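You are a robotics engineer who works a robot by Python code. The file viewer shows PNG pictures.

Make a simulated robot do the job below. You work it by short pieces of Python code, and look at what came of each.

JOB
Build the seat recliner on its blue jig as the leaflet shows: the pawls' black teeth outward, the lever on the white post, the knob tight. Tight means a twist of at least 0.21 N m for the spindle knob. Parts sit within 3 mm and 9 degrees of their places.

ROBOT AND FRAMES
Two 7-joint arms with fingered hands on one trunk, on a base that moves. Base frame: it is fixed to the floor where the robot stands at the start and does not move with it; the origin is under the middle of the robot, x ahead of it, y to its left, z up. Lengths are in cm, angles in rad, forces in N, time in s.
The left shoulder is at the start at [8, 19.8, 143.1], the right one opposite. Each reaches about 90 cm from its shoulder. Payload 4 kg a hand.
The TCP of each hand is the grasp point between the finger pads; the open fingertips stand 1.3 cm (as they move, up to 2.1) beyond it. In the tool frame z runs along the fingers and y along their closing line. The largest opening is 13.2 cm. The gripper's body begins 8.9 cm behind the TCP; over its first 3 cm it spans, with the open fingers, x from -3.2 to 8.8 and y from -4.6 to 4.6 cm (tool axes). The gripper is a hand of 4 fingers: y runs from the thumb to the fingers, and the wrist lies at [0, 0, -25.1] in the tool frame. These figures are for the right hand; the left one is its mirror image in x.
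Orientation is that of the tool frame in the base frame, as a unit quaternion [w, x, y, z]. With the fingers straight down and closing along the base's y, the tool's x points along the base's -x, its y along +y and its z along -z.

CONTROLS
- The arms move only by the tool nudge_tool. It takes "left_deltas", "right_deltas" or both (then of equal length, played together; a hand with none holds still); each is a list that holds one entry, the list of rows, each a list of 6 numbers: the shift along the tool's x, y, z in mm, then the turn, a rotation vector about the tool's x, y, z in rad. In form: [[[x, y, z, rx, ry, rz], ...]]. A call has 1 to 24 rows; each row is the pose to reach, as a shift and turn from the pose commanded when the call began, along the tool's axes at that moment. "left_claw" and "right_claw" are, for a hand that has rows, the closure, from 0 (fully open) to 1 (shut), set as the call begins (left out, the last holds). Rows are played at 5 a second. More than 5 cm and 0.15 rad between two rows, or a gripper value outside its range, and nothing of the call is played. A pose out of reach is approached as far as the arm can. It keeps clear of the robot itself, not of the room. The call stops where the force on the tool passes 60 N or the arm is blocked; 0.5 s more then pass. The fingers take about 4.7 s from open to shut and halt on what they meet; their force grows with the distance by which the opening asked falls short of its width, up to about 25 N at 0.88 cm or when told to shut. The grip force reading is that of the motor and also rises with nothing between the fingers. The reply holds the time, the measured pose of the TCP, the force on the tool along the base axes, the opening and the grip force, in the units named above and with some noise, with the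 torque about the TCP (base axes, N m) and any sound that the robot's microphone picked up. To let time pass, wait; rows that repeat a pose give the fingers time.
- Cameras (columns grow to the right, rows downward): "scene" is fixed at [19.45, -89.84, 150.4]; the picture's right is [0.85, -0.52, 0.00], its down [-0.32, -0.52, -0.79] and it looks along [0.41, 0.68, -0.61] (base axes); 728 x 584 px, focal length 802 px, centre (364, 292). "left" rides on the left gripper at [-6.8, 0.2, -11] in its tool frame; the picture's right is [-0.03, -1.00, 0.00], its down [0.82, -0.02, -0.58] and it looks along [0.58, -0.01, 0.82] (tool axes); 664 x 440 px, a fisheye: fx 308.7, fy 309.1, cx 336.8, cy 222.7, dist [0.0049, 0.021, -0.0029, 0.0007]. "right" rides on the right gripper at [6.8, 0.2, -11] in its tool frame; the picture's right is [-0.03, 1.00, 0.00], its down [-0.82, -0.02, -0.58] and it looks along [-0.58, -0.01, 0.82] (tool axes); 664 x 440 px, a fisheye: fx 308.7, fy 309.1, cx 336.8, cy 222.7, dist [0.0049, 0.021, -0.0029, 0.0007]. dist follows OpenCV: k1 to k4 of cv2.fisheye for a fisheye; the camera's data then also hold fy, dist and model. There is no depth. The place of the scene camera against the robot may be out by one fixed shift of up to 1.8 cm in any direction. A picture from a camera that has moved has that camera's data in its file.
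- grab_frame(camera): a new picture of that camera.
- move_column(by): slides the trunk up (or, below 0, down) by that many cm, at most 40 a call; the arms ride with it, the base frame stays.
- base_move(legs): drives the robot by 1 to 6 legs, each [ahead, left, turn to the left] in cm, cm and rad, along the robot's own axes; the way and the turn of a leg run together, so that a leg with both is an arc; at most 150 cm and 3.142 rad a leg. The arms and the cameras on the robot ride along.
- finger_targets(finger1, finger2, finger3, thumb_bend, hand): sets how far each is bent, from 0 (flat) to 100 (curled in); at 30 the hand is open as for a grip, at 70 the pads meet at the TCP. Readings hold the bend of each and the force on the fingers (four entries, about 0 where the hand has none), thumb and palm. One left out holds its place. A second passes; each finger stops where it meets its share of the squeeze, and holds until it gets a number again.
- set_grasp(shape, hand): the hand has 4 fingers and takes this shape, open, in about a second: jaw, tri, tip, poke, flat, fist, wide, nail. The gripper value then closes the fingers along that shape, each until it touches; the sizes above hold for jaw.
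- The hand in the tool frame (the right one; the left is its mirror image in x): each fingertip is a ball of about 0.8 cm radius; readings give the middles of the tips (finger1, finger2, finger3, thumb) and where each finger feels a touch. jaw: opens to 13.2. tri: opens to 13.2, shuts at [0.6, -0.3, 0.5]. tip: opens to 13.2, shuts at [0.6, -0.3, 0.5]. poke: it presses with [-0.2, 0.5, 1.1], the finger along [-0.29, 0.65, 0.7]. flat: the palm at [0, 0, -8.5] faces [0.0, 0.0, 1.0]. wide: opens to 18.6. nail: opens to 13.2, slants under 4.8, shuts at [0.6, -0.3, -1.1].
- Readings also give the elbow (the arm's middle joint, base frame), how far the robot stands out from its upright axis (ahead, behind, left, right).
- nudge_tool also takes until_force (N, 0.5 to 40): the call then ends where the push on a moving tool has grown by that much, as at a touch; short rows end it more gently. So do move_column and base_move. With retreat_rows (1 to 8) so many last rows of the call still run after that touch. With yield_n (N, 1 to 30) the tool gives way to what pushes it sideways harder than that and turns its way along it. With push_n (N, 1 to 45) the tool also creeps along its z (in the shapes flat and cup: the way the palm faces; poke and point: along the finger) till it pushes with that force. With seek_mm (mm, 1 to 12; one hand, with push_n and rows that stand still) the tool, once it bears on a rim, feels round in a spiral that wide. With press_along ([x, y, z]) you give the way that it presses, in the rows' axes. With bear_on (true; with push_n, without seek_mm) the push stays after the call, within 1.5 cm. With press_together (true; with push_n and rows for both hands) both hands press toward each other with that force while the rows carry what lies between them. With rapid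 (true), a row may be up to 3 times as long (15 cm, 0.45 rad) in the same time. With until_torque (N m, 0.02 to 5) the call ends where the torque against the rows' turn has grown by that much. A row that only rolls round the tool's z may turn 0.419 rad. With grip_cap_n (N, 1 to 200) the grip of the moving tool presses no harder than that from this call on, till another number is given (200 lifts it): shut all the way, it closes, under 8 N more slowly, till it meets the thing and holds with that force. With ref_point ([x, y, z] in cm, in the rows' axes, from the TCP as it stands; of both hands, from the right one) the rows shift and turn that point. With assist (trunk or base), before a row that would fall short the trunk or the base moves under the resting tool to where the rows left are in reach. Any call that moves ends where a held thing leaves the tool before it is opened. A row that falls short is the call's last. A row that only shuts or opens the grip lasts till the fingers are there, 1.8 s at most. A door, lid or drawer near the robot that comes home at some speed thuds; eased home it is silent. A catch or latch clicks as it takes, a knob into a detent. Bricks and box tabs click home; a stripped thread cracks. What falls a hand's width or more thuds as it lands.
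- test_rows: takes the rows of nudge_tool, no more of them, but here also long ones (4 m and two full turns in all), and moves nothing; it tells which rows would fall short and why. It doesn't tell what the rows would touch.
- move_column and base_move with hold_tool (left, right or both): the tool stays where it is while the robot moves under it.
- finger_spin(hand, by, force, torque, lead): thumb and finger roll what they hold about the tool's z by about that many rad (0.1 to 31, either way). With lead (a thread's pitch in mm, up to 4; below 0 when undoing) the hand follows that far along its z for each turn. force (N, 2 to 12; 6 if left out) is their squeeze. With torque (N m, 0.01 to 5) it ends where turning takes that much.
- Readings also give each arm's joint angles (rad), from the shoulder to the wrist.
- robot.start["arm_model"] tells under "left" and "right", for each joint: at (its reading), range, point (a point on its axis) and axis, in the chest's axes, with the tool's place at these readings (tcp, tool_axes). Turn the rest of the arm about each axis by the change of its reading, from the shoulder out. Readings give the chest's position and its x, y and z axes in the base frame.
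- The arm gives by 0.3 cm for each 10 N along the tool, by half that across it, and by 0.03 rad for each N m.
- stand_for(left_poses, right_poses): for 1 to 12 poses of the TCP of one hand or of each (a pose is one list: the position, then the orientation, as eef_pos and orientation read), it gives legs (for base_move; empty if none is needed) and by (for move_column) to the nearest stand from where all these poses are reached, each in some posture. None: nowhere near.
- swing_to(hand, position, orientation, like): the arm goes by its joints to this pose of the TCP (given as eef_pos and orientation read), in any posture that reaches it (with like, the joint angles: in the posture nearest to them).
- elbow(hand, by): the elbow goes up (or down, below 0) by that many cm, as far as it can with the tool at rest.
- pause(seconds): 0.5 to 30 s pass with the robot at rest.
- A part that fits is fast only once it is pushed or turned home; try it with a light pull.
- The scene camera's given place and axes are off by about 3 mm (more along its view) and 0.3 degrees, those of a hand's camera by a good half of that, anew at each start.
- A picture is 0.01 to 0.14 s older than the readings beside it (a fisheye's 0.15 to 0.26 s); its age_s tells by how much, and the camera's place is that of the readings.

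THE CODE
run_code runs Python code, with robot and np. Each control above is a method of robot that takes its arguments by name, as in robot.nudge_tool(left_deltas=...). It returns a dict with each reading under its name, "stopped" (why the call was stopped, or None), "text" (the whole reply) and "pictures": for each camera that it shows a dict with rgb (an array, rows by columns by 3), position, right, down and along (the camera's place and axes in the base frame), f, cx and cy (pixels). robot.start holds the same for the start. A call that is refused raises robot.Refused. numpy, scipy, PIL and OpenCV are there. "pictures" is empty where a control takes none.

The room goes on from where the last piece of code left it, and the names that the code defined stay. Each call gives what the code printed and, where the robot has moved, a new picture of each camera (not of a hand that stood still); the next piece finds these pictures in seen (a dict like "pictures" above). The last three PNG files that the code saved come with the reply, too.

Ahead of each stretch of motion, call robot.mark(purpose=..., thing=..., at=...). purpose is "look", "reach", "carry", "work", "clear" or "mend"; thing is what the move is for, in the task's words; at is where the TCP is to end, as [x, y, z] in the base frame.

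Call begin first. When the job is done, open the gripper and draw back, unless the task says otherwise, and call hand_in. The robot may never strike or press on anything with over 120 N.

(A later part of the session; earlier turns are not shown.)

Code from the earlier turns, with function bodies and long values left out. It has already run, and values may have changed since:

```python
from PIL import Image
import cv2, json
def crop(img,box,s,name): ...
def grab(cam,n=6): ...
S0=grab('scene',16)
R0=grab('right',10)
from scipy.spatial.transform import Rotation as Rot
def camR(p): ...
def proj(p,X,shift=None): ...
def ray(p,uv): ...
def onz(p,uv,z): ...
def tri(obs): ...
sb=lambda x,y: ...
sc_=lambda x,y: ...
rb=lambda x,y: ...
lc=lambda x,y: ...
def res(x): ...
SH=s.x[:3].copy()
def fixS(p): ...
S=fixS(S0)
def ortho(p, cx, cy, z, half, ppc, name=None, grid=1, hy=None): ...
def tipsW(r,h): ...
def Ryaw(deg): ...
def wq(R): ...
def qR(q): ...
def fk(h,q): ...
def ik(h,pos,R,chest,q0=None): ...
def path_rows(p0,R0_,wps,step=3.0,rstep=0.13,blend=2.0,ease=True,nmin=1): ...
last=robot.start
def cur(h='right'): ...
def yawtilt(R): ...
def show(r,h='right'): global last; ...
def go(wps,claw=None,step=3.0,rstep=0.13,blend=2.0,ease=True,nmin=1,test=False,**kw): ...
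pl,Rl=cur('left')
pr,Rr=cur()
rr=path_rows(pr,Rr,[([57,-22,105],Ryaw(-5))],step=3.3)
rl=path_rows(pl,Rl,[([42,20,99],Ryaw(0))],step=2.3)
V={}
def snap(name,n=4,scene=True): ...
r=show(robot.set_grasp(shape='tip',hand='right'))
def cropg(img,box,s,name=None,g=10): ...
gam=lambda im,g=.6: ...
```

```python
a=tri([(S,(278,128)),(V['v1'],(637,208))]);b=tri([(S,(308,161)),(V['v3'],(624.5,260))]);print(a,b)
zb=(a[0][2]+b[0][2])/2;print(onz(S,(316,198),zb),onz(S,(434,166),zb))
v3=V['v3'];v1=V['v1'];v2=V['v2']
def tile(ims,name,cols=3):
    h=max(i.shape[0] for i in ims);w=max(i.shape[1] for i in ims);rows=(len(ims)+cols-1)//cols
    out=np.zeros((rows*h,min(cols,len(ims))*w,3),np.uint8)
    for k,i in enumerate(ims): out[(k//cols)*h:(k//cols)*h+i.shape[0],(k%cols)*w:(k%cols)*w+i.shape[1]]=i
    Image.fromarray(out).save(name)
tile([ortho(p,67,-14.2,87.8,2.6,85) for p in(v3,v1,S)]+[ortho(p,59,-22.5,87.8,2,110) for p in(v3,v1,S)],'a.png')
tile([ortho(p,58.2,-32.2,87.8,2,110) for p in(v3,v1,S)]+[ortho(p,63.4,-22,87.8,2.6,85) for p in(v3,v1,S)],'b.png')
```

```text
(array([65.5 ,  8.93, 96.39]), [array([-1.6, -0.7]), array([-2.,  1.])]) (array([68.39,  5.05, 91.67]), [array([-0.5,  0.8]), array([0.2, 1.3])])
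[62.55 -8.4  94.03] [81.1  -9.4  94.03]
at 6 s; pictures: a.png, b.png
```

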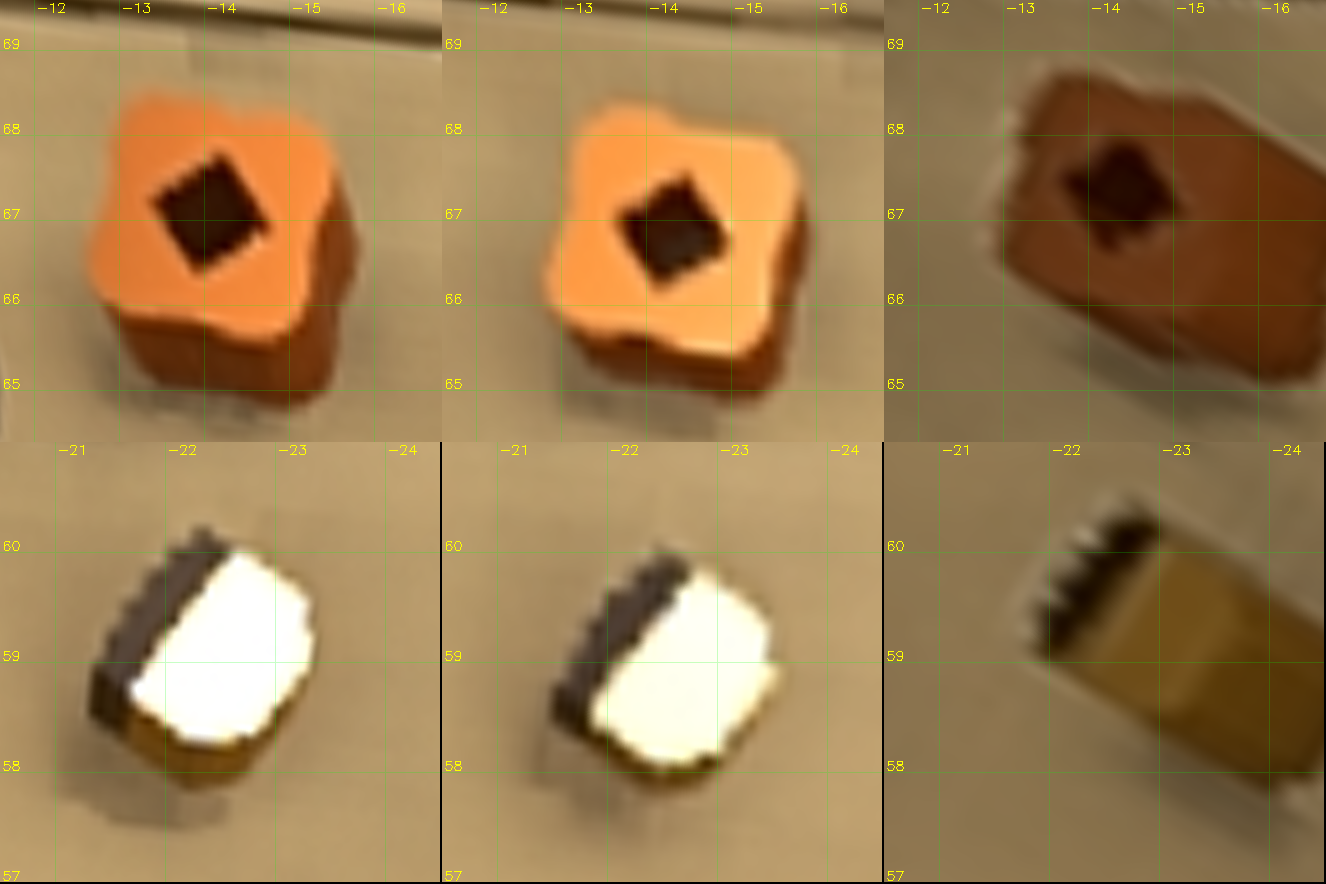

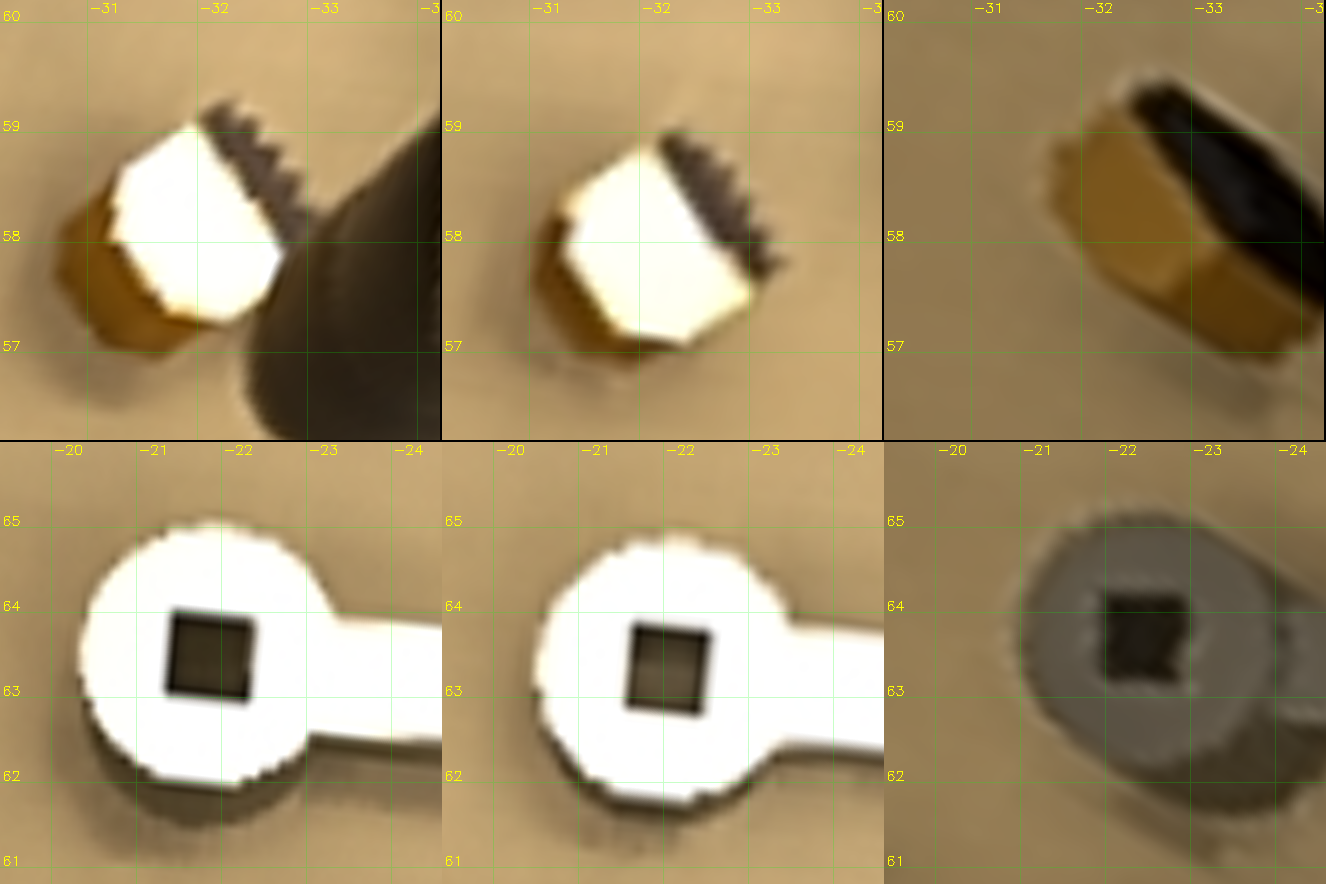

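```python
for z in(91,92,93,94): print(z,onz(v1,(560,181),z),onz(v3,(575,235),z),onz(S,(316,196),z))
from scipy.ndimage import map_coordinates, gaussian_filter1d
from scipy.sparse import lil_matrix
HE_t=np.array([6.84,0.28,-10.88])
HE_R=Rot.from_matrix(np.mean([V[k]['R'].inv().apply(camR(V[k])) for k in('v1','v2','v3')]+[Rr.inv().apply(camR(R0))],0).T)
PR={};SG={};MU={}
def par(n,v,s=10.):
    PR[n]=np.atleast_1d(np.array(v,float));MU[n]=PR[n].copy();SG[n]=np.ones_like(PR[n])*s
par('he',np.zeros(6),[.15]*3+[.004]*3);par('scene',list(SH)+[0,0,0],[1]*3+[.006]*3)
R0['tcp'],R0['R']=pr,Rr;R0['tips']=v1['tips'];V['v0']=R0;V['s0']=S
def addview(k):
    p=V[k];Rc=Rot.from_matrix(camR(p).T);R2=Rc*HE_R.inv()
    p['Rm']=Rot.concatenate([p['R'],R2]).mean();p['tm']=(p['tcp']+p['position']-p['Rm'].apply(HE_t))/2
    par('P'+k,np.zeros(6),[.06]*3+[.0012]*3)
def tcp_of(k,Q=None):
    Q=Q or PR;d=Q['P'+k];p=V[k];return p['tm']+d[:3],Rot.from_rotvec(d[3:])*p['Rm']
def cam_of(k,Q=None):
    Q=Q or PR;p=dict(V[k])
    if p.get('model')=='fisheye':
        t,R=tcp_of(k,Q);he=Q['he'];M=(R*Rot.from_rotvec(he[3:])*HE_R).as_matrix().T;p['position']=t+R.apply(HE_t+he[:3])
    else:
        d=Q['scene'];M=Rot.from_rotvec(d[3:]).apply(camR(S0));p['position']=np.array([19.45,-89.84,150.4])+d[:3]
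    p['right'],p['down'],p['along']=M;return p
def circ(c,r,z,a0=0,a1=360,n=36):
    a=np.radians(np.linspace(a0,a1,n,endpoint=(a1-a0)<360))
    return np.stack([c[0]+r*np.cos(a),c[1]+r*np.sin(a),0*a+z],1),np.stack([-np.sin(a),np.cos(a),0*a],1)
def seg(a,b,n=8,m=.15):
    a=np.array(a,float);b=np.array(b,float);t=np.linspace(m,1-m,n)[:,None];return a+(b-a)*t,np.tile((b-a)/np.linalg.norm(b-a),(n,1))
def cat(*cs): return np.concatenate([c[0] for c in cs]),np.concatenate([c[1] for c in cs])
def poly(ps,z,n=4,m=.25,closed=True): return cat(*[seg(list(ps[i])+[z],list(ps[(i+1)%len(ps)])+[z],n,m) for i in range(len(ps)-(0 if closed else 1))])
def sq(h,z,n=4,hy=None,m=.25): hy=hy or h;return poly([(h,-hy),(h,hy),(-h,hy),(-h,-hy)],z,n,m)
def put(c,x,y,deg=0,z=0):
    a=np.radians(deg);M=np.array([[np.cos(a),-np.sin(a),0],[np.sin(a),np.cos(a),0],[0,0,1]]);return c[0]@M.T+[x,y,z],c[1]@M.T
F={}
par('jig',[53.2,-51.6,-5.1]);par('plate',[9.5,8.5,87.15]);par('flange',[4.67,89.45]);par('bolt',[7.5,6.5,.55,87.45]);par('post',[-8.0,.6,93.1]);par('sptop',[.33,95.2])
par('ring',[49.5,-26.5,4.35,88.1]);par('cover',[59.1,-13.7,4.25,86.7,.72,87.8]);par('spring',[50.7,-11.3,1.8,87.5]);par('knob',[49.7,-17,.42,88.2])
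par('lever',[63.4,-22.1,-94,.5,87.8,1.5]);par('cam',[67,-14.3,30,.5,87.8])
F['plate']=(['jig','plate'],lambda Q:put(sq(Q['plate'][0],Q['plate'][2],12,Q['plate'][1],.06),*Q['jig']))
F['flange']=(['jig','flange'],lambda Q:circ(Q['jig'],*Q['flange'],n=48))
F['bolts']=(['jig','bolt'],lambda Q:put(cat(*[circ((a*Q['bolt'][0],b*Q['bolt'][1]),Q['bolt'][2],Q['bolt'][3],n=10) for a in(1,-1) for b in(1,-1)]),*Q['jig']))
F['post']=(['jig','post'],lambda Q:put(circ((Q['post'][0],0),Q['post'][1],Q['post'][2],n=14),*Q['jig']))
F['sptop']=(['jig','sptop'],lambda Q:circ(Q['jig'],*Q['sptop'],n=12))
F['ring']=(['ring'],lambda Q:circ(Q['ring'],*Q['ring'][2:4],n=48))
F['cover']=(['cover'],lambda Q:cat(circ(Q['cover'],*Q['cover'][2:4],n=40),circ(Q['cover'],*Q['cover'][4:6],n=16)))
F['spring']=(['spring'],lambda Q:circ(Q['spring'],*Q['spring'][2:4],n=24))
F['knob']=(['knob'],lambda Q:circ(Q['knob'],*Q['knob'][2:4],n=12))
F['lever']=(['lever'],lambda Q:put(cat(sq(*Q['lever'][3:5]),circ((0,0),Q['lever'][5],Q['lever'][4],45,315,20)),*Q['lever'][:3]))
F['cam']=(['cam'],lambda Q:put(sq(*Q['cam'][3:5]),*Q['cam'][:3]))
for k in('v0','v1','v2','v3'): addview(k)
def draw(k,fs,box=None,s=2,name=None,obs=True,g=1):
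    p=cam_of(k);box=box or (0,0,p['rgb'].shape[1],p['rgb'].shape[0]);im=cropg(gam(p['rgb'],g),box,s)
    for f in fs:
        X=F[f][1](PR)[0] if isinstance(f,str) else f[0]
        for uv in (proj(p,X)-box[:2])*s: cv2.circle(im,(int(uv[0]*16-8),int(uv[1]*16-8)),20,(255,0,255),-1,cv2.LINE_AA,4)
        if obs and isinstance(f,str) and (k,f) in OB:
            for uv in (OB[k,f][1]-box[:2])*s: cv2.circle(im,(int(uv[0]*16-8),int(uv[1]*16-8)),16,(0,255,0),-1,cv2.LINE_AA,4)
    if name: Image.fromarray(im).save(name)
    return im
OB={}
draw('v1',F,(0,0,500,230),3,'a.png');draw('v3',F,(0,0,560,280),2.7,'b.png');draw('s0',F,(200,220,600,584),3,'c.png')
```

```text
91 [64.8  1.3 91. ] [64.6  -3.14 91.  ] [65.18 -3.39 91.  ]
92 [64.21  0.4  92.  ] [63.68 -4.26 92.  ] [64.39 -4.9  92.  ]
93 [63.61 -0.5  93.  ] [62.76 -5.38 93.  ] [63.61 -6.4  93.  ]
94 [63.02 -1.4  94.  ] [61.84 -6.51 94.  ] [62.83 -7.9  94.  ]
at 6 s; pictures: a.png, b.png, c.png
```

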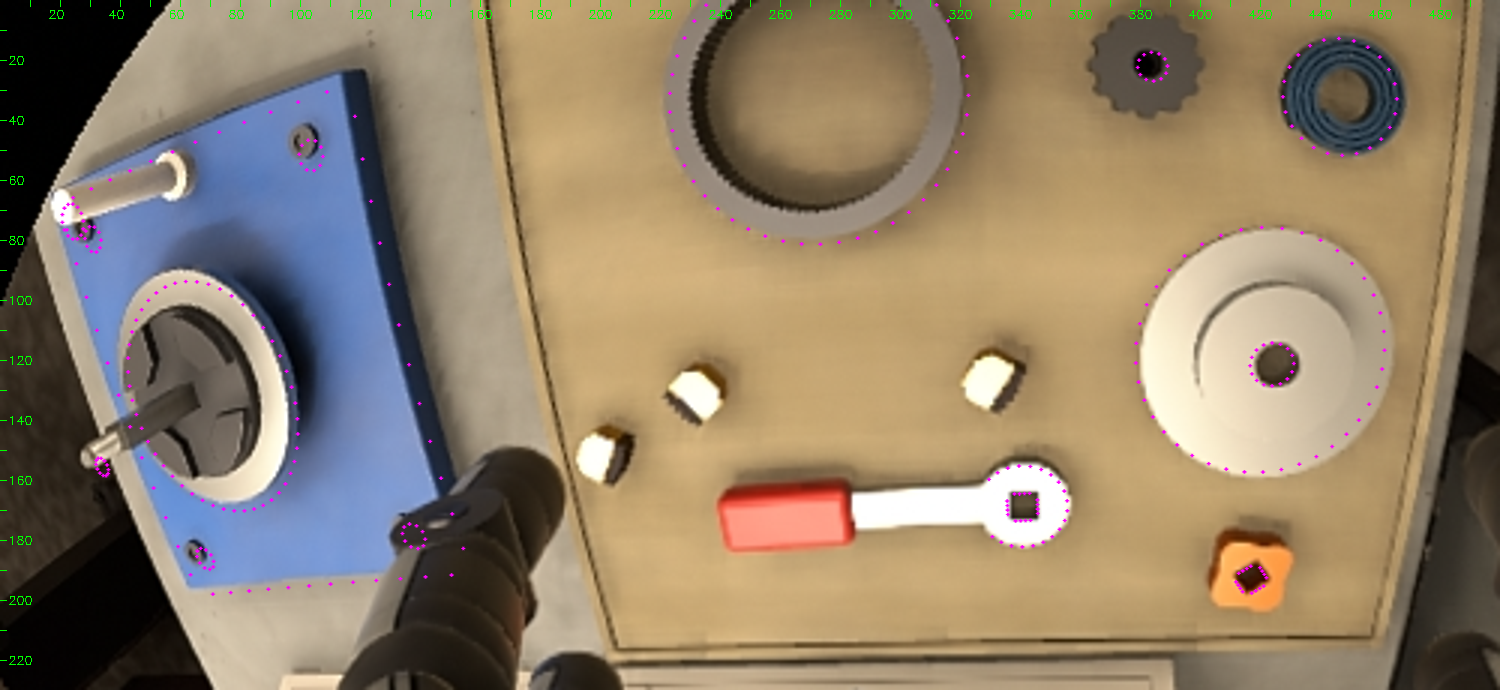

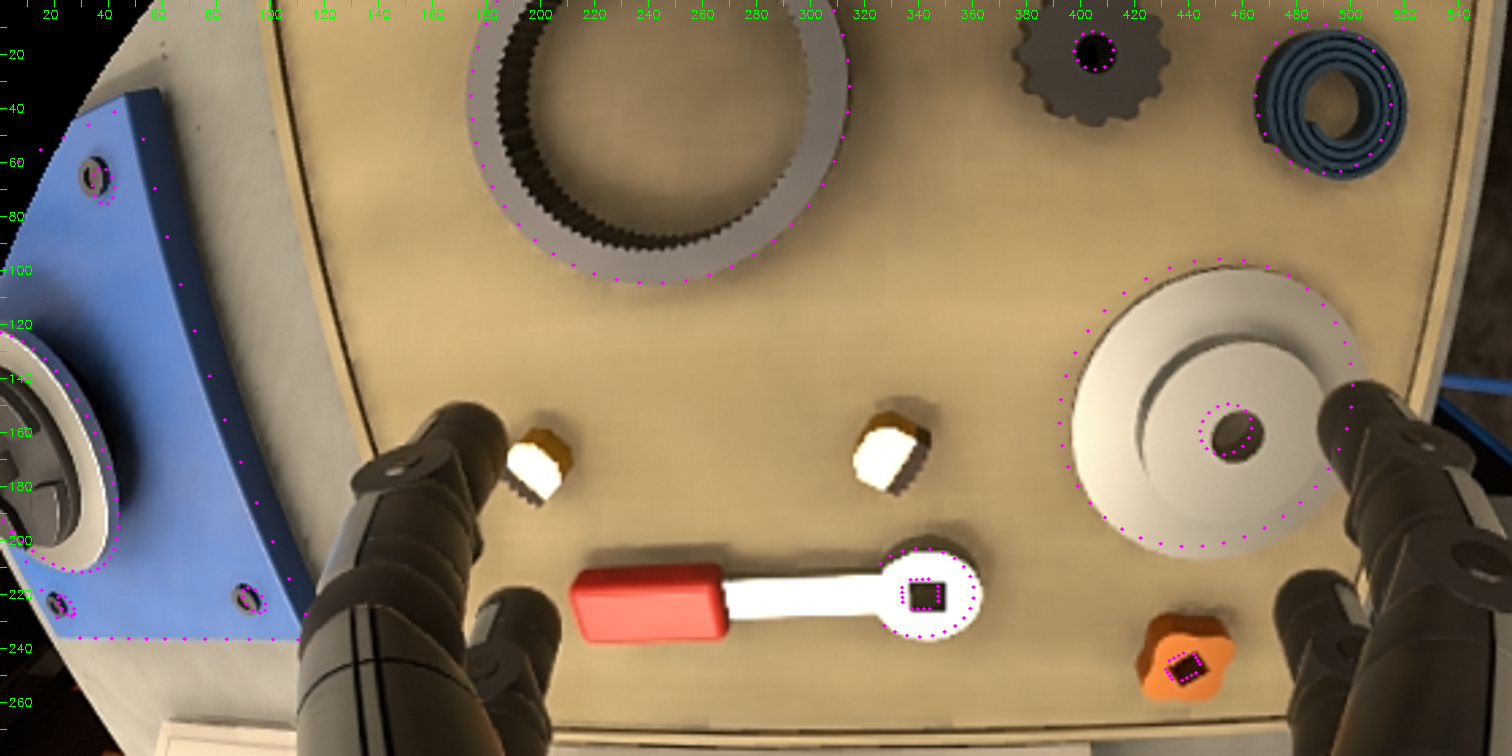

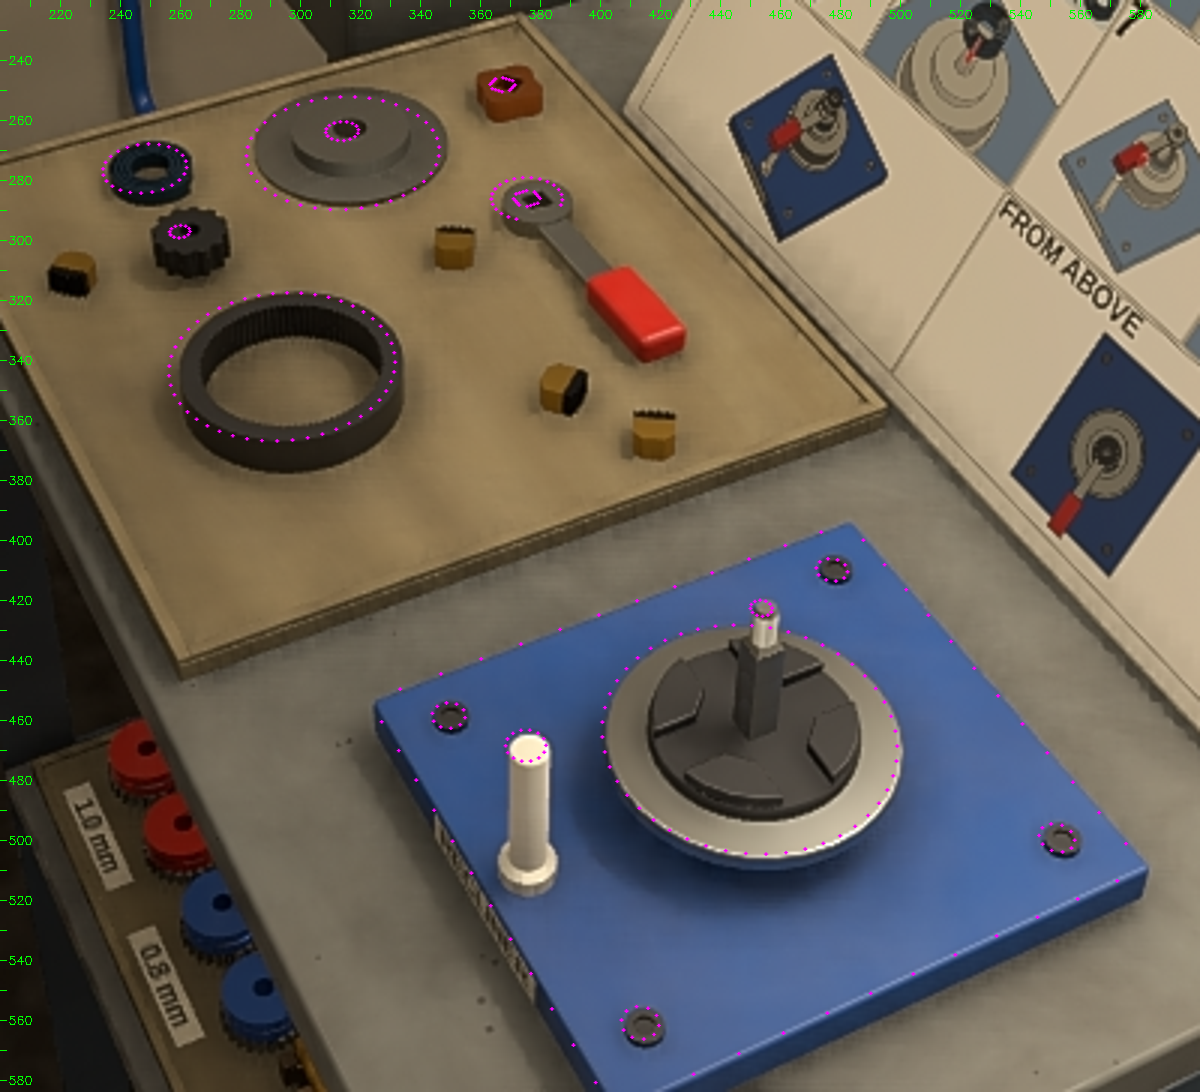

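```python
def jp(Q,x,y,z): return put((np.array([[x,y,z]]),np.zeros((1,3))),*Q['jig'])[0][0]
PT={'post':(['jig','post'],lambda Q:jp(Q,Q['post'][0],0,Q['post'][2])),'sp':(['jig','sptop'],lambda Q:jp(Q,0,0,Q['sptop'][1])),
'knob':(['knob'],lambda Q:Q['knob'][[0,1,3]]),'cover':(['cover'],lambda Q:Q['cover'][[0,1,5]]),'lever':(['lever'],lambda Q:Q['lever'][[0,1,4]]),'cam':(['cam'],lambda Q:Q['cam'][[0,1,4]])}
for a,sa in((1,'+'),(-1,'-')):
    for b,sb_ in((1,'+'),(-1,'-')):
        PT['b'+sa+sb_]=(['jig','bolt'],lambda Q,a=a,b=b:jp(Q,a*Q['bolt'][0],b*Q['bolt'][1],Q['bolt'][3]))
        PT['c'+sa+sb_]=(['jig','plate'],lambda Q,a=a,b=b:jp(Q,a*Q['plate'][0],b*Q['plate'][1],Q['plate'][2]))
PO={}
for n,uv in {'b-+':(302,141),'b+-':(196,552),'post':(62,207),'sp':(89,458),'knob':(1149,64),'cover':(1277,364),'lever':(1024,505),'cam':(1251,576),'c-+':(341,72),'c+-':(189,587)}.items(): PO['v1',n]=np.array(uv)/3
for n,uv in {'b-+':(92,176),'b++':(246,599),'b+-':(57,605),'knob':(1096,53),'cover':(1238,436),'lever':(927,596),'cam':(1189,668),'c-+':(125,93),'c+-':(57,637)}.items(): PO['v3',n]=np.array(uv)/2.7;PO['v2',n]=np.array(uv)/2.7
for n,uv in {'b-+':(451,716),'b++':(835,568),'b+-':(1062,838),'b--':(644,1026),'post':(529,749),'sp':(765,608),'knob':(189,229),'cover':(349,127),'lever':(537,200),'cam':(509,83),'c-+':(375,703),'c++':(851,522),'c+-':(1147,868)}.items(): PO['s0',n]=np.array(uv)/3+[200,220]
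for n,uv in {'b-+':(395,299),'b++':(424,553),'lever':(1043,556),'c-+':(466,250),'c++':(478,572)}.items(): PO['v0',n]=np.array(rb(*uv))
def vdeps(k): return ['he','P'+k] if V[k].get('model')=='fisheye' else ['scene']
def solve(free=None,views=None,pts=False,edges=True,sig=.5,it=6,verbose=True):
    blocks=[]
    if edges: blocks+=[(k,f,0) for (k,f) in OB if views is None or k in views]
    if pts: blocks+=[(k,f,1) for (k,f) in PO if views is None or k in views]
    deps=[vdeps(k)+(PT if t else F)[f][0] for k,f,t in blocks]
    used=[n for n in PR if any(n in d for d in deps)]
    free=used if free is None else [n for n in free if n in used]
    off=dict(zip(free,np.cumsum([0]+[len(PR[n]) for n in free])));N=sum(len(PR[n]) for n in free)
    def rs(b,Q,c):
        k,f,t=b
        if t: return (proj(c,PT[f][1](Q))-PO[k,f])/sig
        idx,uv,nn=OB[k,f];return ((proj(c,F[f][1](Q)[0][idx])-uv)*nn).sum(1)/sig
    for _ in range(it):
        A=np.zeros((N,N));g=np.zeros(N);cc={}
        def C(k,Q,key):
            if (k,key) not in cc: cc[k,key]=cam_of(k,Q)
            return cc[k,key]
        for n in free:
            i=off[n]+np.arange(len(PR[n]));A[i,i]+=1/SG[n]**2;g[i]+=(PR[n]-MU[n])/SG[n]**2
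        rep={}
        for b,d in zip(blocks,deps):
            c0=C(b[0],PR,None);r0=rs(b,PR,c0);rep[b]=r0*sig;J=[];I=[]
            for n in dict.fromkeys(d):
                if n in off:
                    for j in range(len(PR[n])):
                        Q=dict(PR);Q[n]=PR[n].copy();Q[n][j]+=1e-5
                        J.append((rs(b,Q,C(b[0],Q,(n,j)) if n in vdeps(b[0]) else c0)-r0)/1e-5);I.append(off[n]+j)
            if J and len(r0):
                J=np.array(J);w=np.ones(len(r0)) if b[2] else 1/(1+(r0/1.5)**2);A[np.ix_(I,I)]+=(J*w)@J.T;g[I]+=(J*w)@r0
        dx=-np.linalg.solve(A,g)
        for n in free: PR[n]=PR[n]+dx[off[n]:off[n]+len(PR[n])]
    sd=np.sqrt(np.diag(np.linalg.inv(A)))
    if verbose:
        for n in free: print(n,np.round(PR[n],3).tolist(),'+-',np.round(sd[off[n]:off[n]+len(PR[n])],3).tolist())
        print({'%s/%s'%b[:2]:(len(r),round(float(np.median(abs(r))),2)) for b,r in rep.items() if len(r) and not b[2]})
MASK={}
def measure(k,f,rad=2.5,thr=6,sel=None,pol=0,fn=None):
    p=cam_of(k);X,T=F[f][1](PR);uv=proj(p,X);t=proj(p,X+T*1e-3)-uv;t/=np.linalg.norm(t,axis=1)[:,None];n=np.stack([-t[:,1],t[:,0]],1)
    ds=np.arange(-rad-1.5,rad+1.51,.25);P=uv[:,None]+n[:,None]*ds[None,:,None]
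    im=p['rgb'].astype(np.float32);Hh,W=im.shape[:2]
    if fn is not None: im=np.repeat(fn(im)[...,None],3,2)
    pr_=np.stack([map_coordinates(im[...,c],[P[...,1]-.5,P[...,0]-.5],order=1,mode='nearest') for c in range(3)],-1)
    d=gaussian_filter1d(pr_,2,axis=1,order=1)*4;gm=np.linalg.norm(d,axis=2)/np.sqrt(3)
    if pol: gm=gm*(d.sum(2)*pol>0)
    idx=[];out=[]
    for i in range(len(uv)):
        u,v=uv[i]
        if not(3<u<W-3 and 3<v<Hh-3): continue
        if p.get('model')=='fisheye' and np.hypot(u-p['cx'],v-p['cy'])>338: continue
        if k in MASK and MASK[k][int(v),int(u)]: continue
        if sel is not None and not sel(X[i],uv[i],i): continue
        g=gm[i];c=[j for j in range(6,len(ds)-6) if g[j]>=g[j-1] and g[j]>g[j+1] and g[j]>thr]
        if not c: continue
        j=max(c,key=lambda j:g[j]*np.exp(-.5*(ds[j]/rad)**2));e=.5*(g[j-1]-g[j+1])/(g[j-1]-2*g[j]+g[j+1])
        idx.append(i);out.append(uv[i]+n[i]*(ds[j]+.25*e))
    idx=np.array(idx,int);OB[k,f]=(idx,np.array(out).reshape(-1,2),n[idx])
def mkmask(polys,shape=(440,664)):
    m=np.zeros(shape,np.uint8)
    for p in polys: cv2.fillPoly(m,[np.int32(p)],1)
    return m
mo=mkmask([[(172,145),(192,160),(184,213),(212,222),(210,300),(242,380),(442,378),(475,300),(468,215),(495,205),(484,150),(505,135),(552,160),(580,220),(575,370),(615,400),(615,440),(70,440),(75,395),(108,360),(106,230),(128,170)]])
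for k in('v0','v1','v2','v3'): MASK[k]=mo
solve(pts=True,edges=False)
```

```text
he [-0.015, -0.02, 0.009, -0.006, -0.002, -0.004] +- [0.148, 0.148, 0.148, 0.002, 0.002, 0.002]
scene [0.113, -0.079, -1.03, -0.003, 0.004, -0.002] +- [0.281, 0.281, 0.307, 0.003, 0.003, 0.002]
jig [52.869, -51.314, -5.136] +- [0.165, 0.174, 0.153]
plate [9.409, 8.44, 87.507] +- [0.034, 0.038, 0.168]
bolt [7.509, 6.486, 0.55, 87.79] +- [0.027, 0.031, 10.0, 0.168]
post [-7.998, 0.6, 93.378] +- [0.046, 10.0, 0.171]
sptop [0.33, 95.579] +- [10.0, 0.169]
cover [59.146, -13.363, 4.25, 86.7, 0.72, 88.044] +- [0.177, 0.178, 10.0, 10.0, 10.0, 0.229]
knob [49.712, -17.005, 0.42, 88.631] +- [0.159, 0.163, 10.0, 0.205]
lever [63.52, -21.842, -94.0, 0.5, 87.724, 1.5] +- [0.171, 0.164, 10.0, 10.0, 0.187, 10.0]
cam [66.954, -14.042, 30.0, 0.5, 87.941] +- [0.199, 0.176, 10.0, 10.0, 0.213]
Pv0 [0.008, 0.02, 0.009, 0.0, 0.0, 0.001] +- [0.058, 0.056, 0.055, 0.001, 0.001, 0.001]
Pv1 [0.03, 0.035, 0.072, -0.0, -0.0, 0.0] +- [0.041, 0.041, 0.046, 0.001, 0.001, 0.001]
Pv2 [0.045, -0.018, -0.078, 0.001, -0.0, -0.0] +- [0.038, 0.038, 0.04, 0.001, 0.001, 0.001]
Pv3 [-0.082, -0.04, -0.005, 0.0, 0.0, -0.001] +- [0.038, 0.038, 0.04, 0.001, 0.001, 0.001]
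{}
at 6 s; pictures: none, as the robot has not moved
```

```python
par('pw',[.8,.45,.45,.75,.45,87.95]) # half width, yellow front, side end, back, back half width, top z
def pawlc(Q,z):
    w,f,s_,b,bw=Q['pw'][:5]
    return cat(seg((f,-w,z),(f,w,z),6),seg((f,w,z),(-s_,w,z),4,.2),seg((-s_,-w,z),(f,-w,z),4,.2),seg((-b,bw,z),(-b,-bw,z),3,.25),seg((-s_,w,z),(-b,bw,z),1,.5),seg((-b,-bw,z),(-s_,-w,z),1,.5))
c1=cam_of('v1')
for n,uv,a in(('pB',(991,381),53),('pC',(697,396),-57),('pD',(600,457),51)):
    X=onz(c1,np.array(uv)/3,87.95);par(n,[X[0],X[1],a]);F[n]=([n,'pw'],lambda Q,n=n:put(pawlc(Q,Q['pw'][5]),*Q[n]))
X=onz(c1,(812/3,97/3),88.3);par('ring',[X[0],X[1],4.28,88.3]);X=onz(c1,(1347/3,96/3),87.6);par('spring',[X[0],X[1],1.78,87.6]);PR['cover'][2:4]=4.3,87.0
blue=lambda im:im[...,2]
for rad in(2.5,1.5,1.2):
    for k in('v1','v2','v3','s0'):
        for f in('plate','flange','ring','cover','knob','lever','cam','spring'):
            if k=='s0' and f in('spring',): continue
            measure(k,f,rad)
    for k in('v1','s0'): measure(k,'post',rad)
    measure('s0','sptop',rad)
    for f in('plate','flange','ring','lever'): measure('v0',f,rad)
    for k in('v1','v2','v3'):
        for f in('pB','pC','pD'): measure(k,f,rad,fn=blue,thr=25)
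    solve(pts=True,it=3,verbose=rad<1.3)
draw('v1',F,(0,0,500,230),3,'a.png');draw('v3',F,(0,0,560,280),2.7,'b.png');draw('s0',F,(200,220,600,584),3,'c.png')
```

```text
he [-0.02, -0.027, 0.016, -0.003, 0.001, -0.003] +- [0.148, 0.148, 0.148, 0.001, 0.001, 0.002]
scene [0.034, -0.081, -0.69, -0.006, 0.005, -0.003] +- [0.206, 0.208, 0.213, 0.001, 0.001, 0.002]
jig [52.838, -51.452, -5.163] +- [0.155, 0.155, 0.12]
plate [9.447, 8.468, 87.524] +- [0.023, 0.021, 0.161]
flange [4.682, 89.735] +- [0.012, 0.159]
bolt [7.528, 6.505, 0.55, 87.771] +- [0.022, 0.024, 10.0, 0.161]
post [-8.022, 0.592, 93.413] +- [0.028, 0.014, 0.16]
sptop [0.385, 95.586] +- [0.016, 0.158]
ring [49.385, -26.495, 4.311, 88.388] +- [0.152, 0.152, 0.01, 0.159]
cover [59.246, -13.304, 4.317, 86.912, 0.746, 87.72] +- [0.16, 0.16, 0.014, 0.166, 0.006, 0.165]
spring [50.68, -11.034, 1.818, 87.797] +- [0.158, 0.17, 0.012, 0.199]
knob [49.664, -17.034, 0.423, 88.513] +- [0.155, 0.156, 0.005, 0.164]
lever [63.557, -21.877, -95.173, 0.499, 87.58, 1.534] +- [0.158, 0.156, 1.891, 0.006, 0.162, 0.007]
cam [67.022, -14.047, 32.339, 0.517, 87.768] +- [0.168, 0.163, 2.089, 0.007, 0.167]
Pv0 [0.022, 0.023, -0.003, -0.0, -0.0, 0.001] +- [0.057, 0.055, 0.043, 0.001, 0.001, 0.001]
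Pv1 [0.045, 0.065, 0.121, -0.0, -0.0, 0.0] +- [0.037, 0.035, 0.037, 0.001, 0.001, 0.001]
Pv2 [0.044, -0.049, -0.1, 0.0, 0.0, -0.0] +- [0.035, 0.034, 0.033, 0.001, 0.001, 0.001]
Pv3 [-0.111, -0.041, -0.02, 0.0, 0.0, -0.0] +- [0.035, 0.034, 0.033, 0.001, 0.001, 0.001]
pw [0.818, 0.56, 1.141, 0.617, 2.291, 87.809] +- [0.008, 4.083, 4.097, 4.083, 2.38, 0.179]
pB [58.964, -22.591, 54.257] +- [2.382, 3.322, 0.976]
pC [58.036, -31.954, -54.361] +- [2.398, 3.312, 0.792]
pD [59.585, -36.29, 54.327] +- [2.388, 3.318, 1.36]
{'v1/plate': (36, 0.11), 'v1/flange': (46, 0.15), 'v1/ring': (29, 0.11), 'v1/cover': (56, 0.13), 'v1/knob': (12, 0.14), 'v1/lever': (36, 0.18), 'v1/cam': (16, 0.13), 'v1/spring': (24, 0.33), 'v2/plate': (25, 0.09), 'v2/flange': (24, 0.18), 'v2/ring': (29, 0.12), 'v2/cover': (45, 0.12), 'v2/knob': (12, 0.09), 'v2/lever': (36, 0.17), 'v2/cam': (16, 0.06), 'v2/spring': (23, 0.25), 'v3/plate': (25, 0.08), 'v3/flange': (24, 0.19), 'v3/ring': (28, 0.1), 'v3/cover': (44, 0.11), 'v3/knob': (12, 0.06), 'v3/lever': (36, 0.11), 'v3/cam': (16, 0.08), 'v3/spring': (23, 0.24), 's0/plate': (46, 0.11), 's0/flange': (47, 0.15), 's0/ring': (46, 0.11), 's0/cover': (56, 0.25), 's0/knob': (12, 0.16), 's0/lever': (36, 0.13), 's0/cam': (16, 0.1), 's0/post': (14, 0.07), 's0/sptop': (12, 0.22), 'v0/plate': (25, 0.29), 'v0/flange': (23, 0.12), 'v0/ring': (48, 0.09), 'v0/lever': (28, 0.16), 'v1/pB': (17, 0.2), 'v1/pC': (19, 0.19), 'v1/pD': (17, 0.16), 'v2/pB': (16, 0.19), 'v2/pC': (14, 0.25), 'v3/pB': (16, 0.2), 'v3/pC': (13, 0.05)}
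at 6 s; pictures: a.png, b.png, c.png
```

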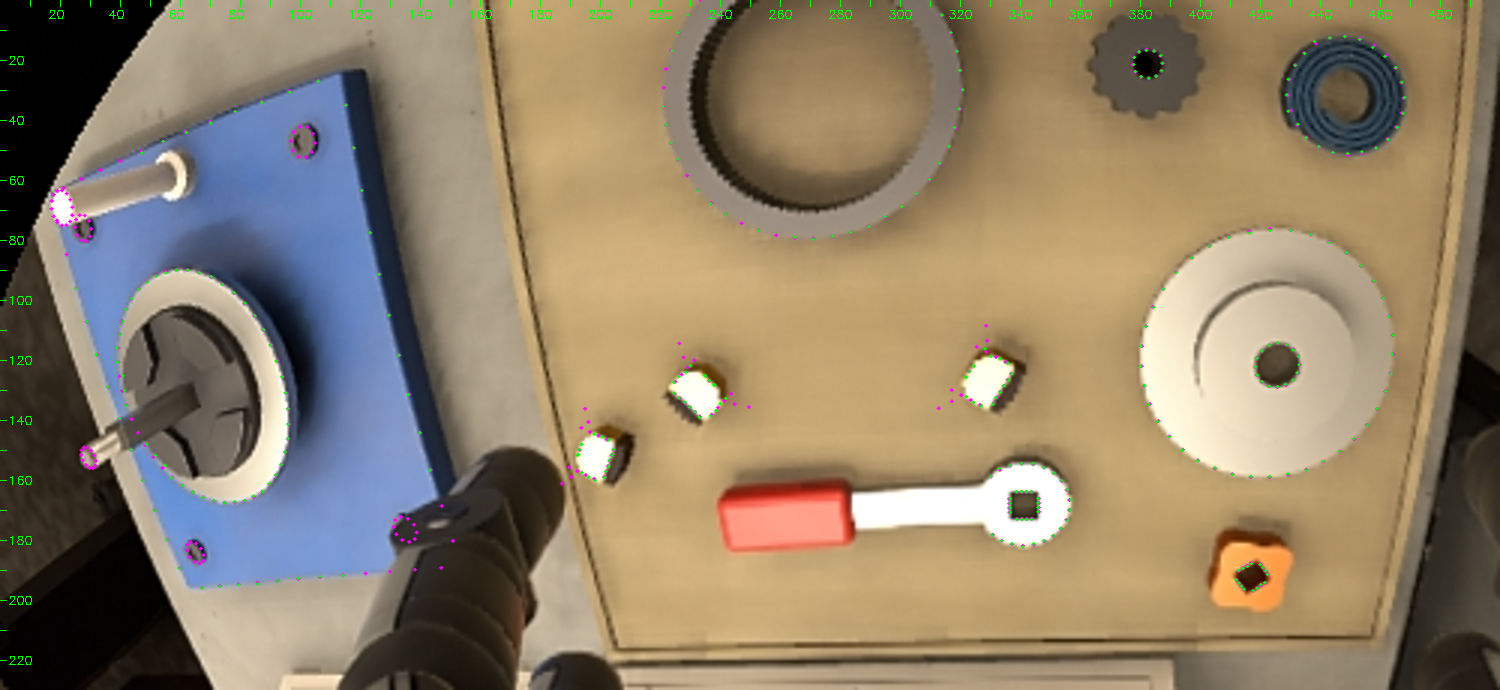

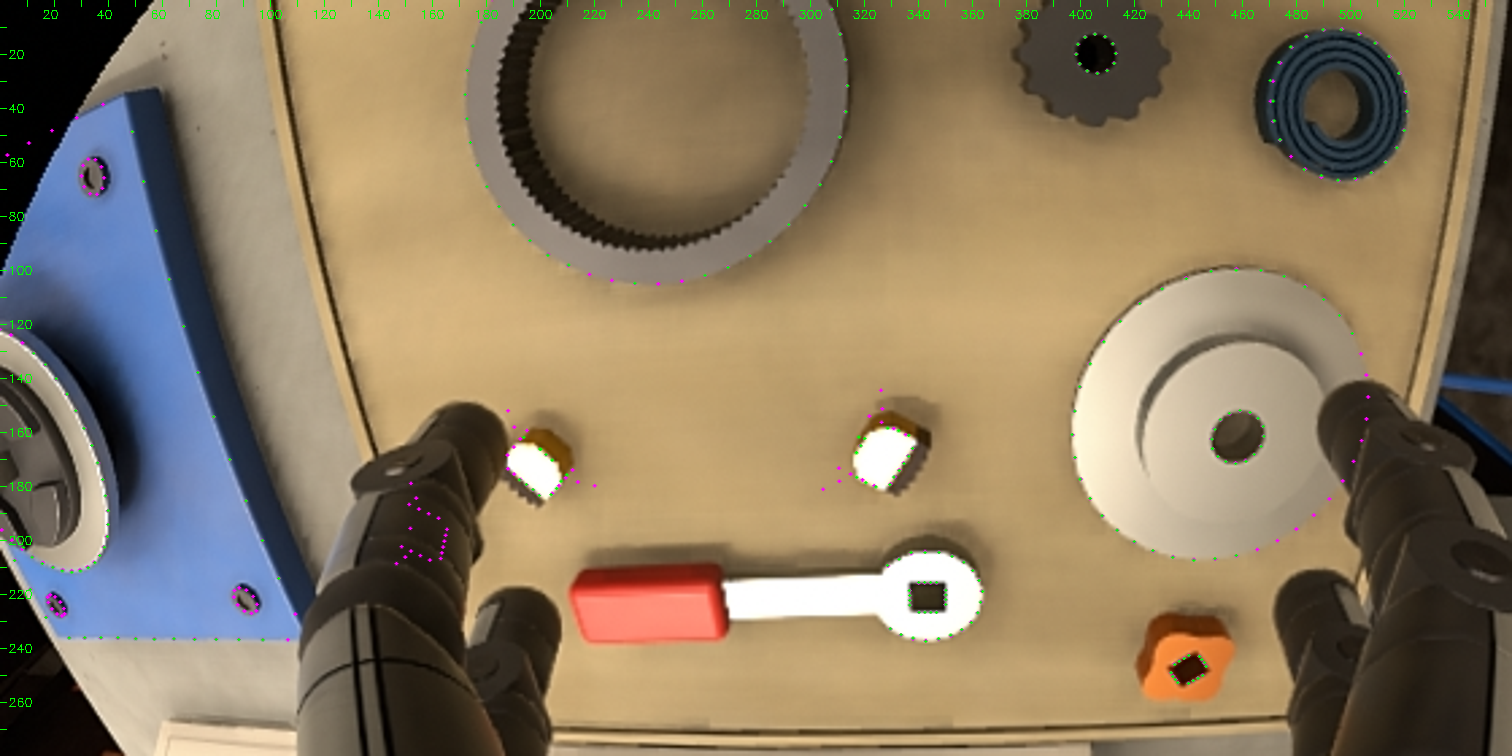

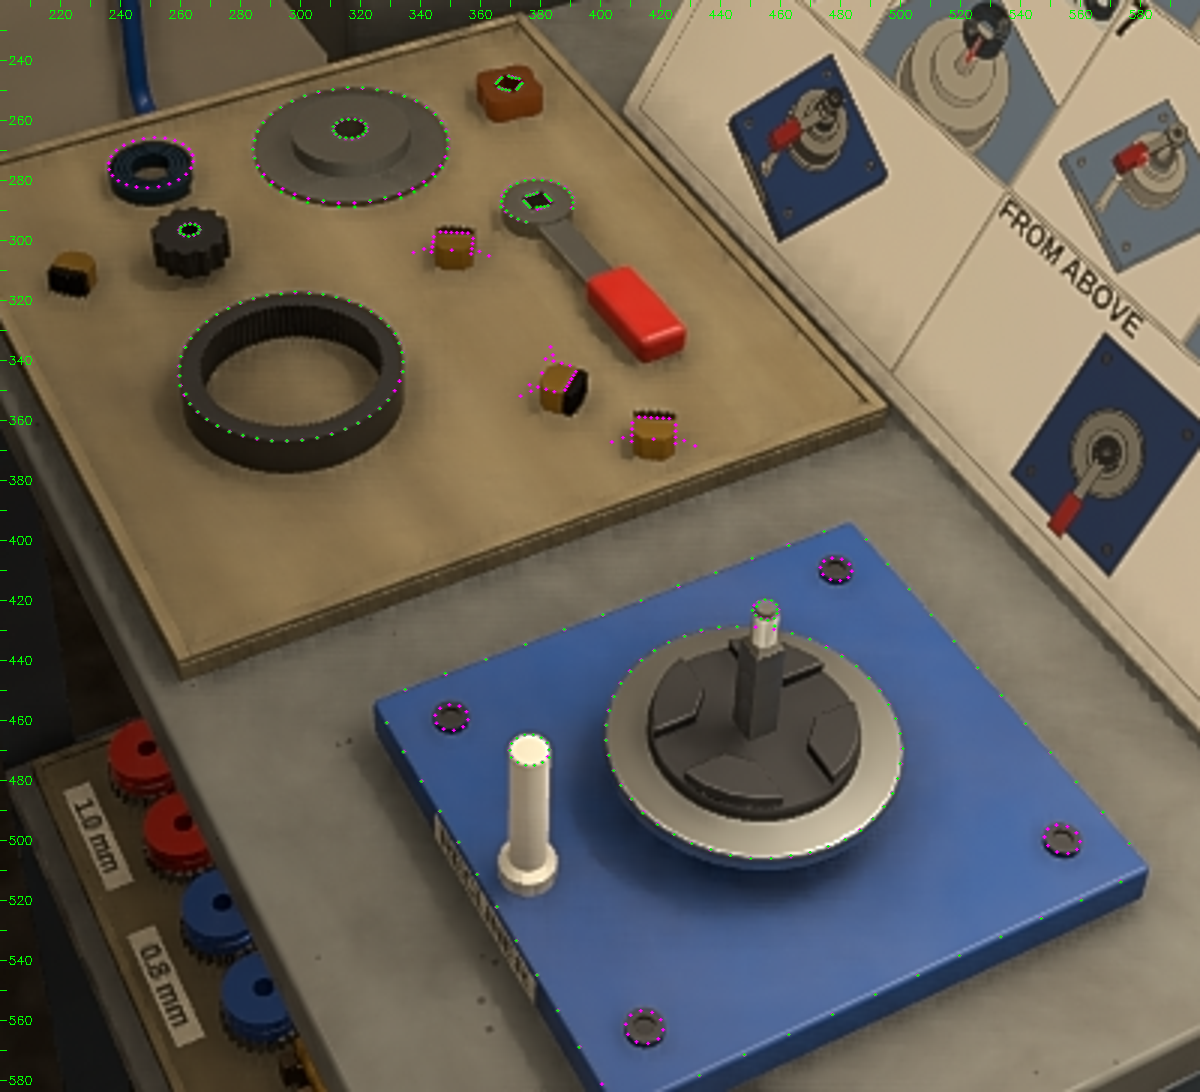

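```python
par('pw',[.81,.45,.38,.73,.42,87.8],[.1,1e-4,1e-4,.1,1e-4,1])
for n in('pB','pC','pD'):
    a=np.radians(PR[n][2]);PR[n][:2]+=.11*np.array([np.cos(a),np.sin(a)])
for k in('v1','v2','v3'):
    for f in('pB','pC','pD'): measure(k,f,1.5,fn=blue,thr=25)
solve(pts=True,it=3,verbose=False)
print(PR['cam'],PR['pw'],tcp_of('v3')[0])
robot.mark(purpose='reach',thing='cam',at=[67.0,-14.05,91.5])
r=show(robot.set_grasp(shape='jaw',hand='right'))
w=[([67.0,-14.05,94.5],Ryaw(32)),([67.0,-14.05,91.8],Ryaw(32))]
go(w,step=1.0,test=True)
r=go(w,claw=0.8,step=0.9,blend=2.5)
p=snap('v4');addview('v4')
```

```text
[ 67.03 -14.04  32.34   0.52  87.77] [ 0.83  0.45  0.38  0.72  0.42 87.78] [ 56.84 -21.84  95.94]
stopped: None | t 7.2
 pos [56.99, -21.82, 95.98] ypr [-4.93 -0.23 -0.1 ] F [-0.4, 0.0, 0.1] M [0.0, -0.05, -0.01]
 w 13.2 gf 0.1 bend [30.0, 30.0, 30.0, 30.0] ff [0.1, 0.1, 0.0, 0.0, 0.1, 0.0] 
 tips [[1.74, 7.41, 0.46], [-1.82, 7.44, 0.51], [-1.85, -7.44, 0.54], [1.82, -7.44, 0.52]] 
 q [0.044, 0.155, 0.915, 0.897, 2.1, 2.571, 0.574] elbow [26.79, -20.7, 112.97] chest [0.21, -0.0, 134.31]
17 every row is in reach
right fingertips at the last pose, as now bent (base frame): [[61.4, -8.8, 91.4], [64.5, -6.9, 91.4], [72.3, -19.4, 91.3], [69.3, -21.3, 91.3]]
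stopped: None | t 11.6
 pos [66.86, -14.12, 91.9] ypr [31.91 -0.03  0.11] F [0.6, -0.3, -0.3] M [0.02, 0.0, 0.0]
 w 2.54 gf 0.1 bend [62.0, 62.0, 62.0, 62.0] ff [0.1, 0.0, 0.0, 0.0, 0.0, 0.0] 
 tips [[1.78, 2.13, 0.49], [-1.79, 2.08, 0.45], [-1.79, -2.15, 0.46], [1.84, -2.02, 0.48]] 
 q [-0.096, 0.757, 0.349, 0.564, 2.454, 2.051, 0.421] elbow [36.24, -17.28, 117.98] chest [0.36, 0.07, 134.16]
  > right joints allow a turn about the tool's z of: [2.618, -3.491]
at 12 s; pictures: scene, right
```

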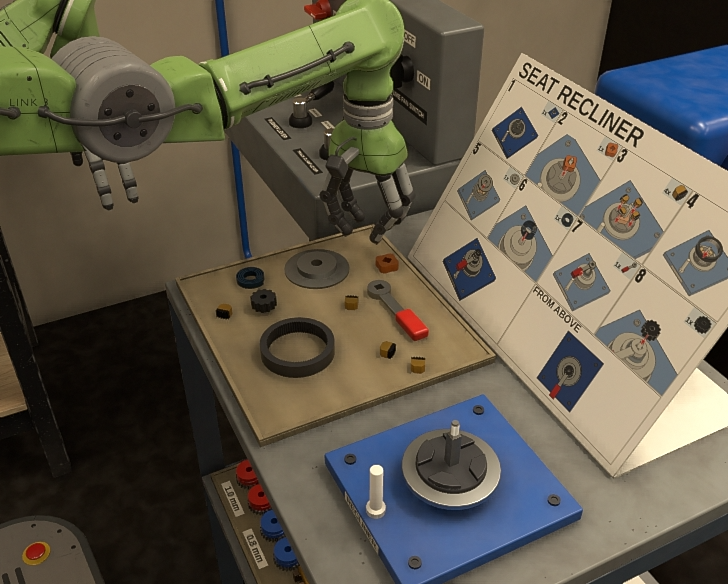

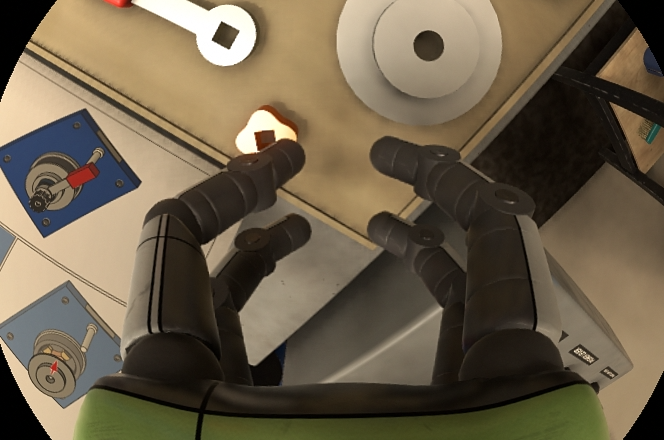

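```python
mc=mkmask([[(285,134),(308,145),(308,170),(255,205),(212,245),(215,262),(240,228),(295,208),(314,222),(310,245),(275,272),(240,325),(256,382),(436,380),(440,305),(402,265),(364,235),(368,210),(395,208),(450,232),(460,255),(462,230),(410,190),(368,170),(367,145),(385,132),(460,146),(535,190),(565,345),(575,375),(615,400),(615,440),(70,440),(75,395),(118,370),(138,215),(225,160)]])
MASK['v4']=mc
def loc(k,fs,rads=(6,3,1.5),free=None,verbose=True):
    for rad in rads:
        for f in fs: measure(k,f,rad)
        solve(free=free or ['P'+k],views=[k],it=3,sig=max(.5,rad/3),verbose=verbose and rad==rads[-1])
loc('v4',['lever','cover'])
print(tcp_of('v4')[0],yawtilt(tcp_of('v4')[1]))
c4=cam_of('v4');cs=cam_of('v4_s')
tile([ortho(c4,67,-17.5,87.77,3,100),ortho(cs,67,-17.5,87.77,3,100)],'a.png')
d=np.abs(V['v4_s']['rgb'].astype(int)-S0['rgb']).max(2);Image.fromarray(np.clip(d*4,0,255).astype(np.uint8)).save('b.png')
t,R=tcp_of('v4')
im=cropg(gam(c4['rgb']),(200,90,480,290),5)
for X in t+R.apply(V['v4']['tips']):
    uv=(proj(c4,X)-[200,90])*5;cv2.circle(im,(int(uv[0]),int(uv[1])),int(.8*309/np.linalg.norm(X-c4['position'])*5),(255,0,0),1)
Image.fromarray(im).save('c.png')
```

```text
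Pv4 [0.062, 0.111, -0.09, 0.0, -0.001, -0.002] +- [0.008, 0.009, 0.014, 0.001, 0.001, 0.001]
{'v4/lever': (36, 0.36), 'v4/cover': (42, 0.13)}
[ 67.   -13.93  91.8 ] [31.75 -0.05  0.08]
at 12 s; pictures: a.png, b.png, c.png
```

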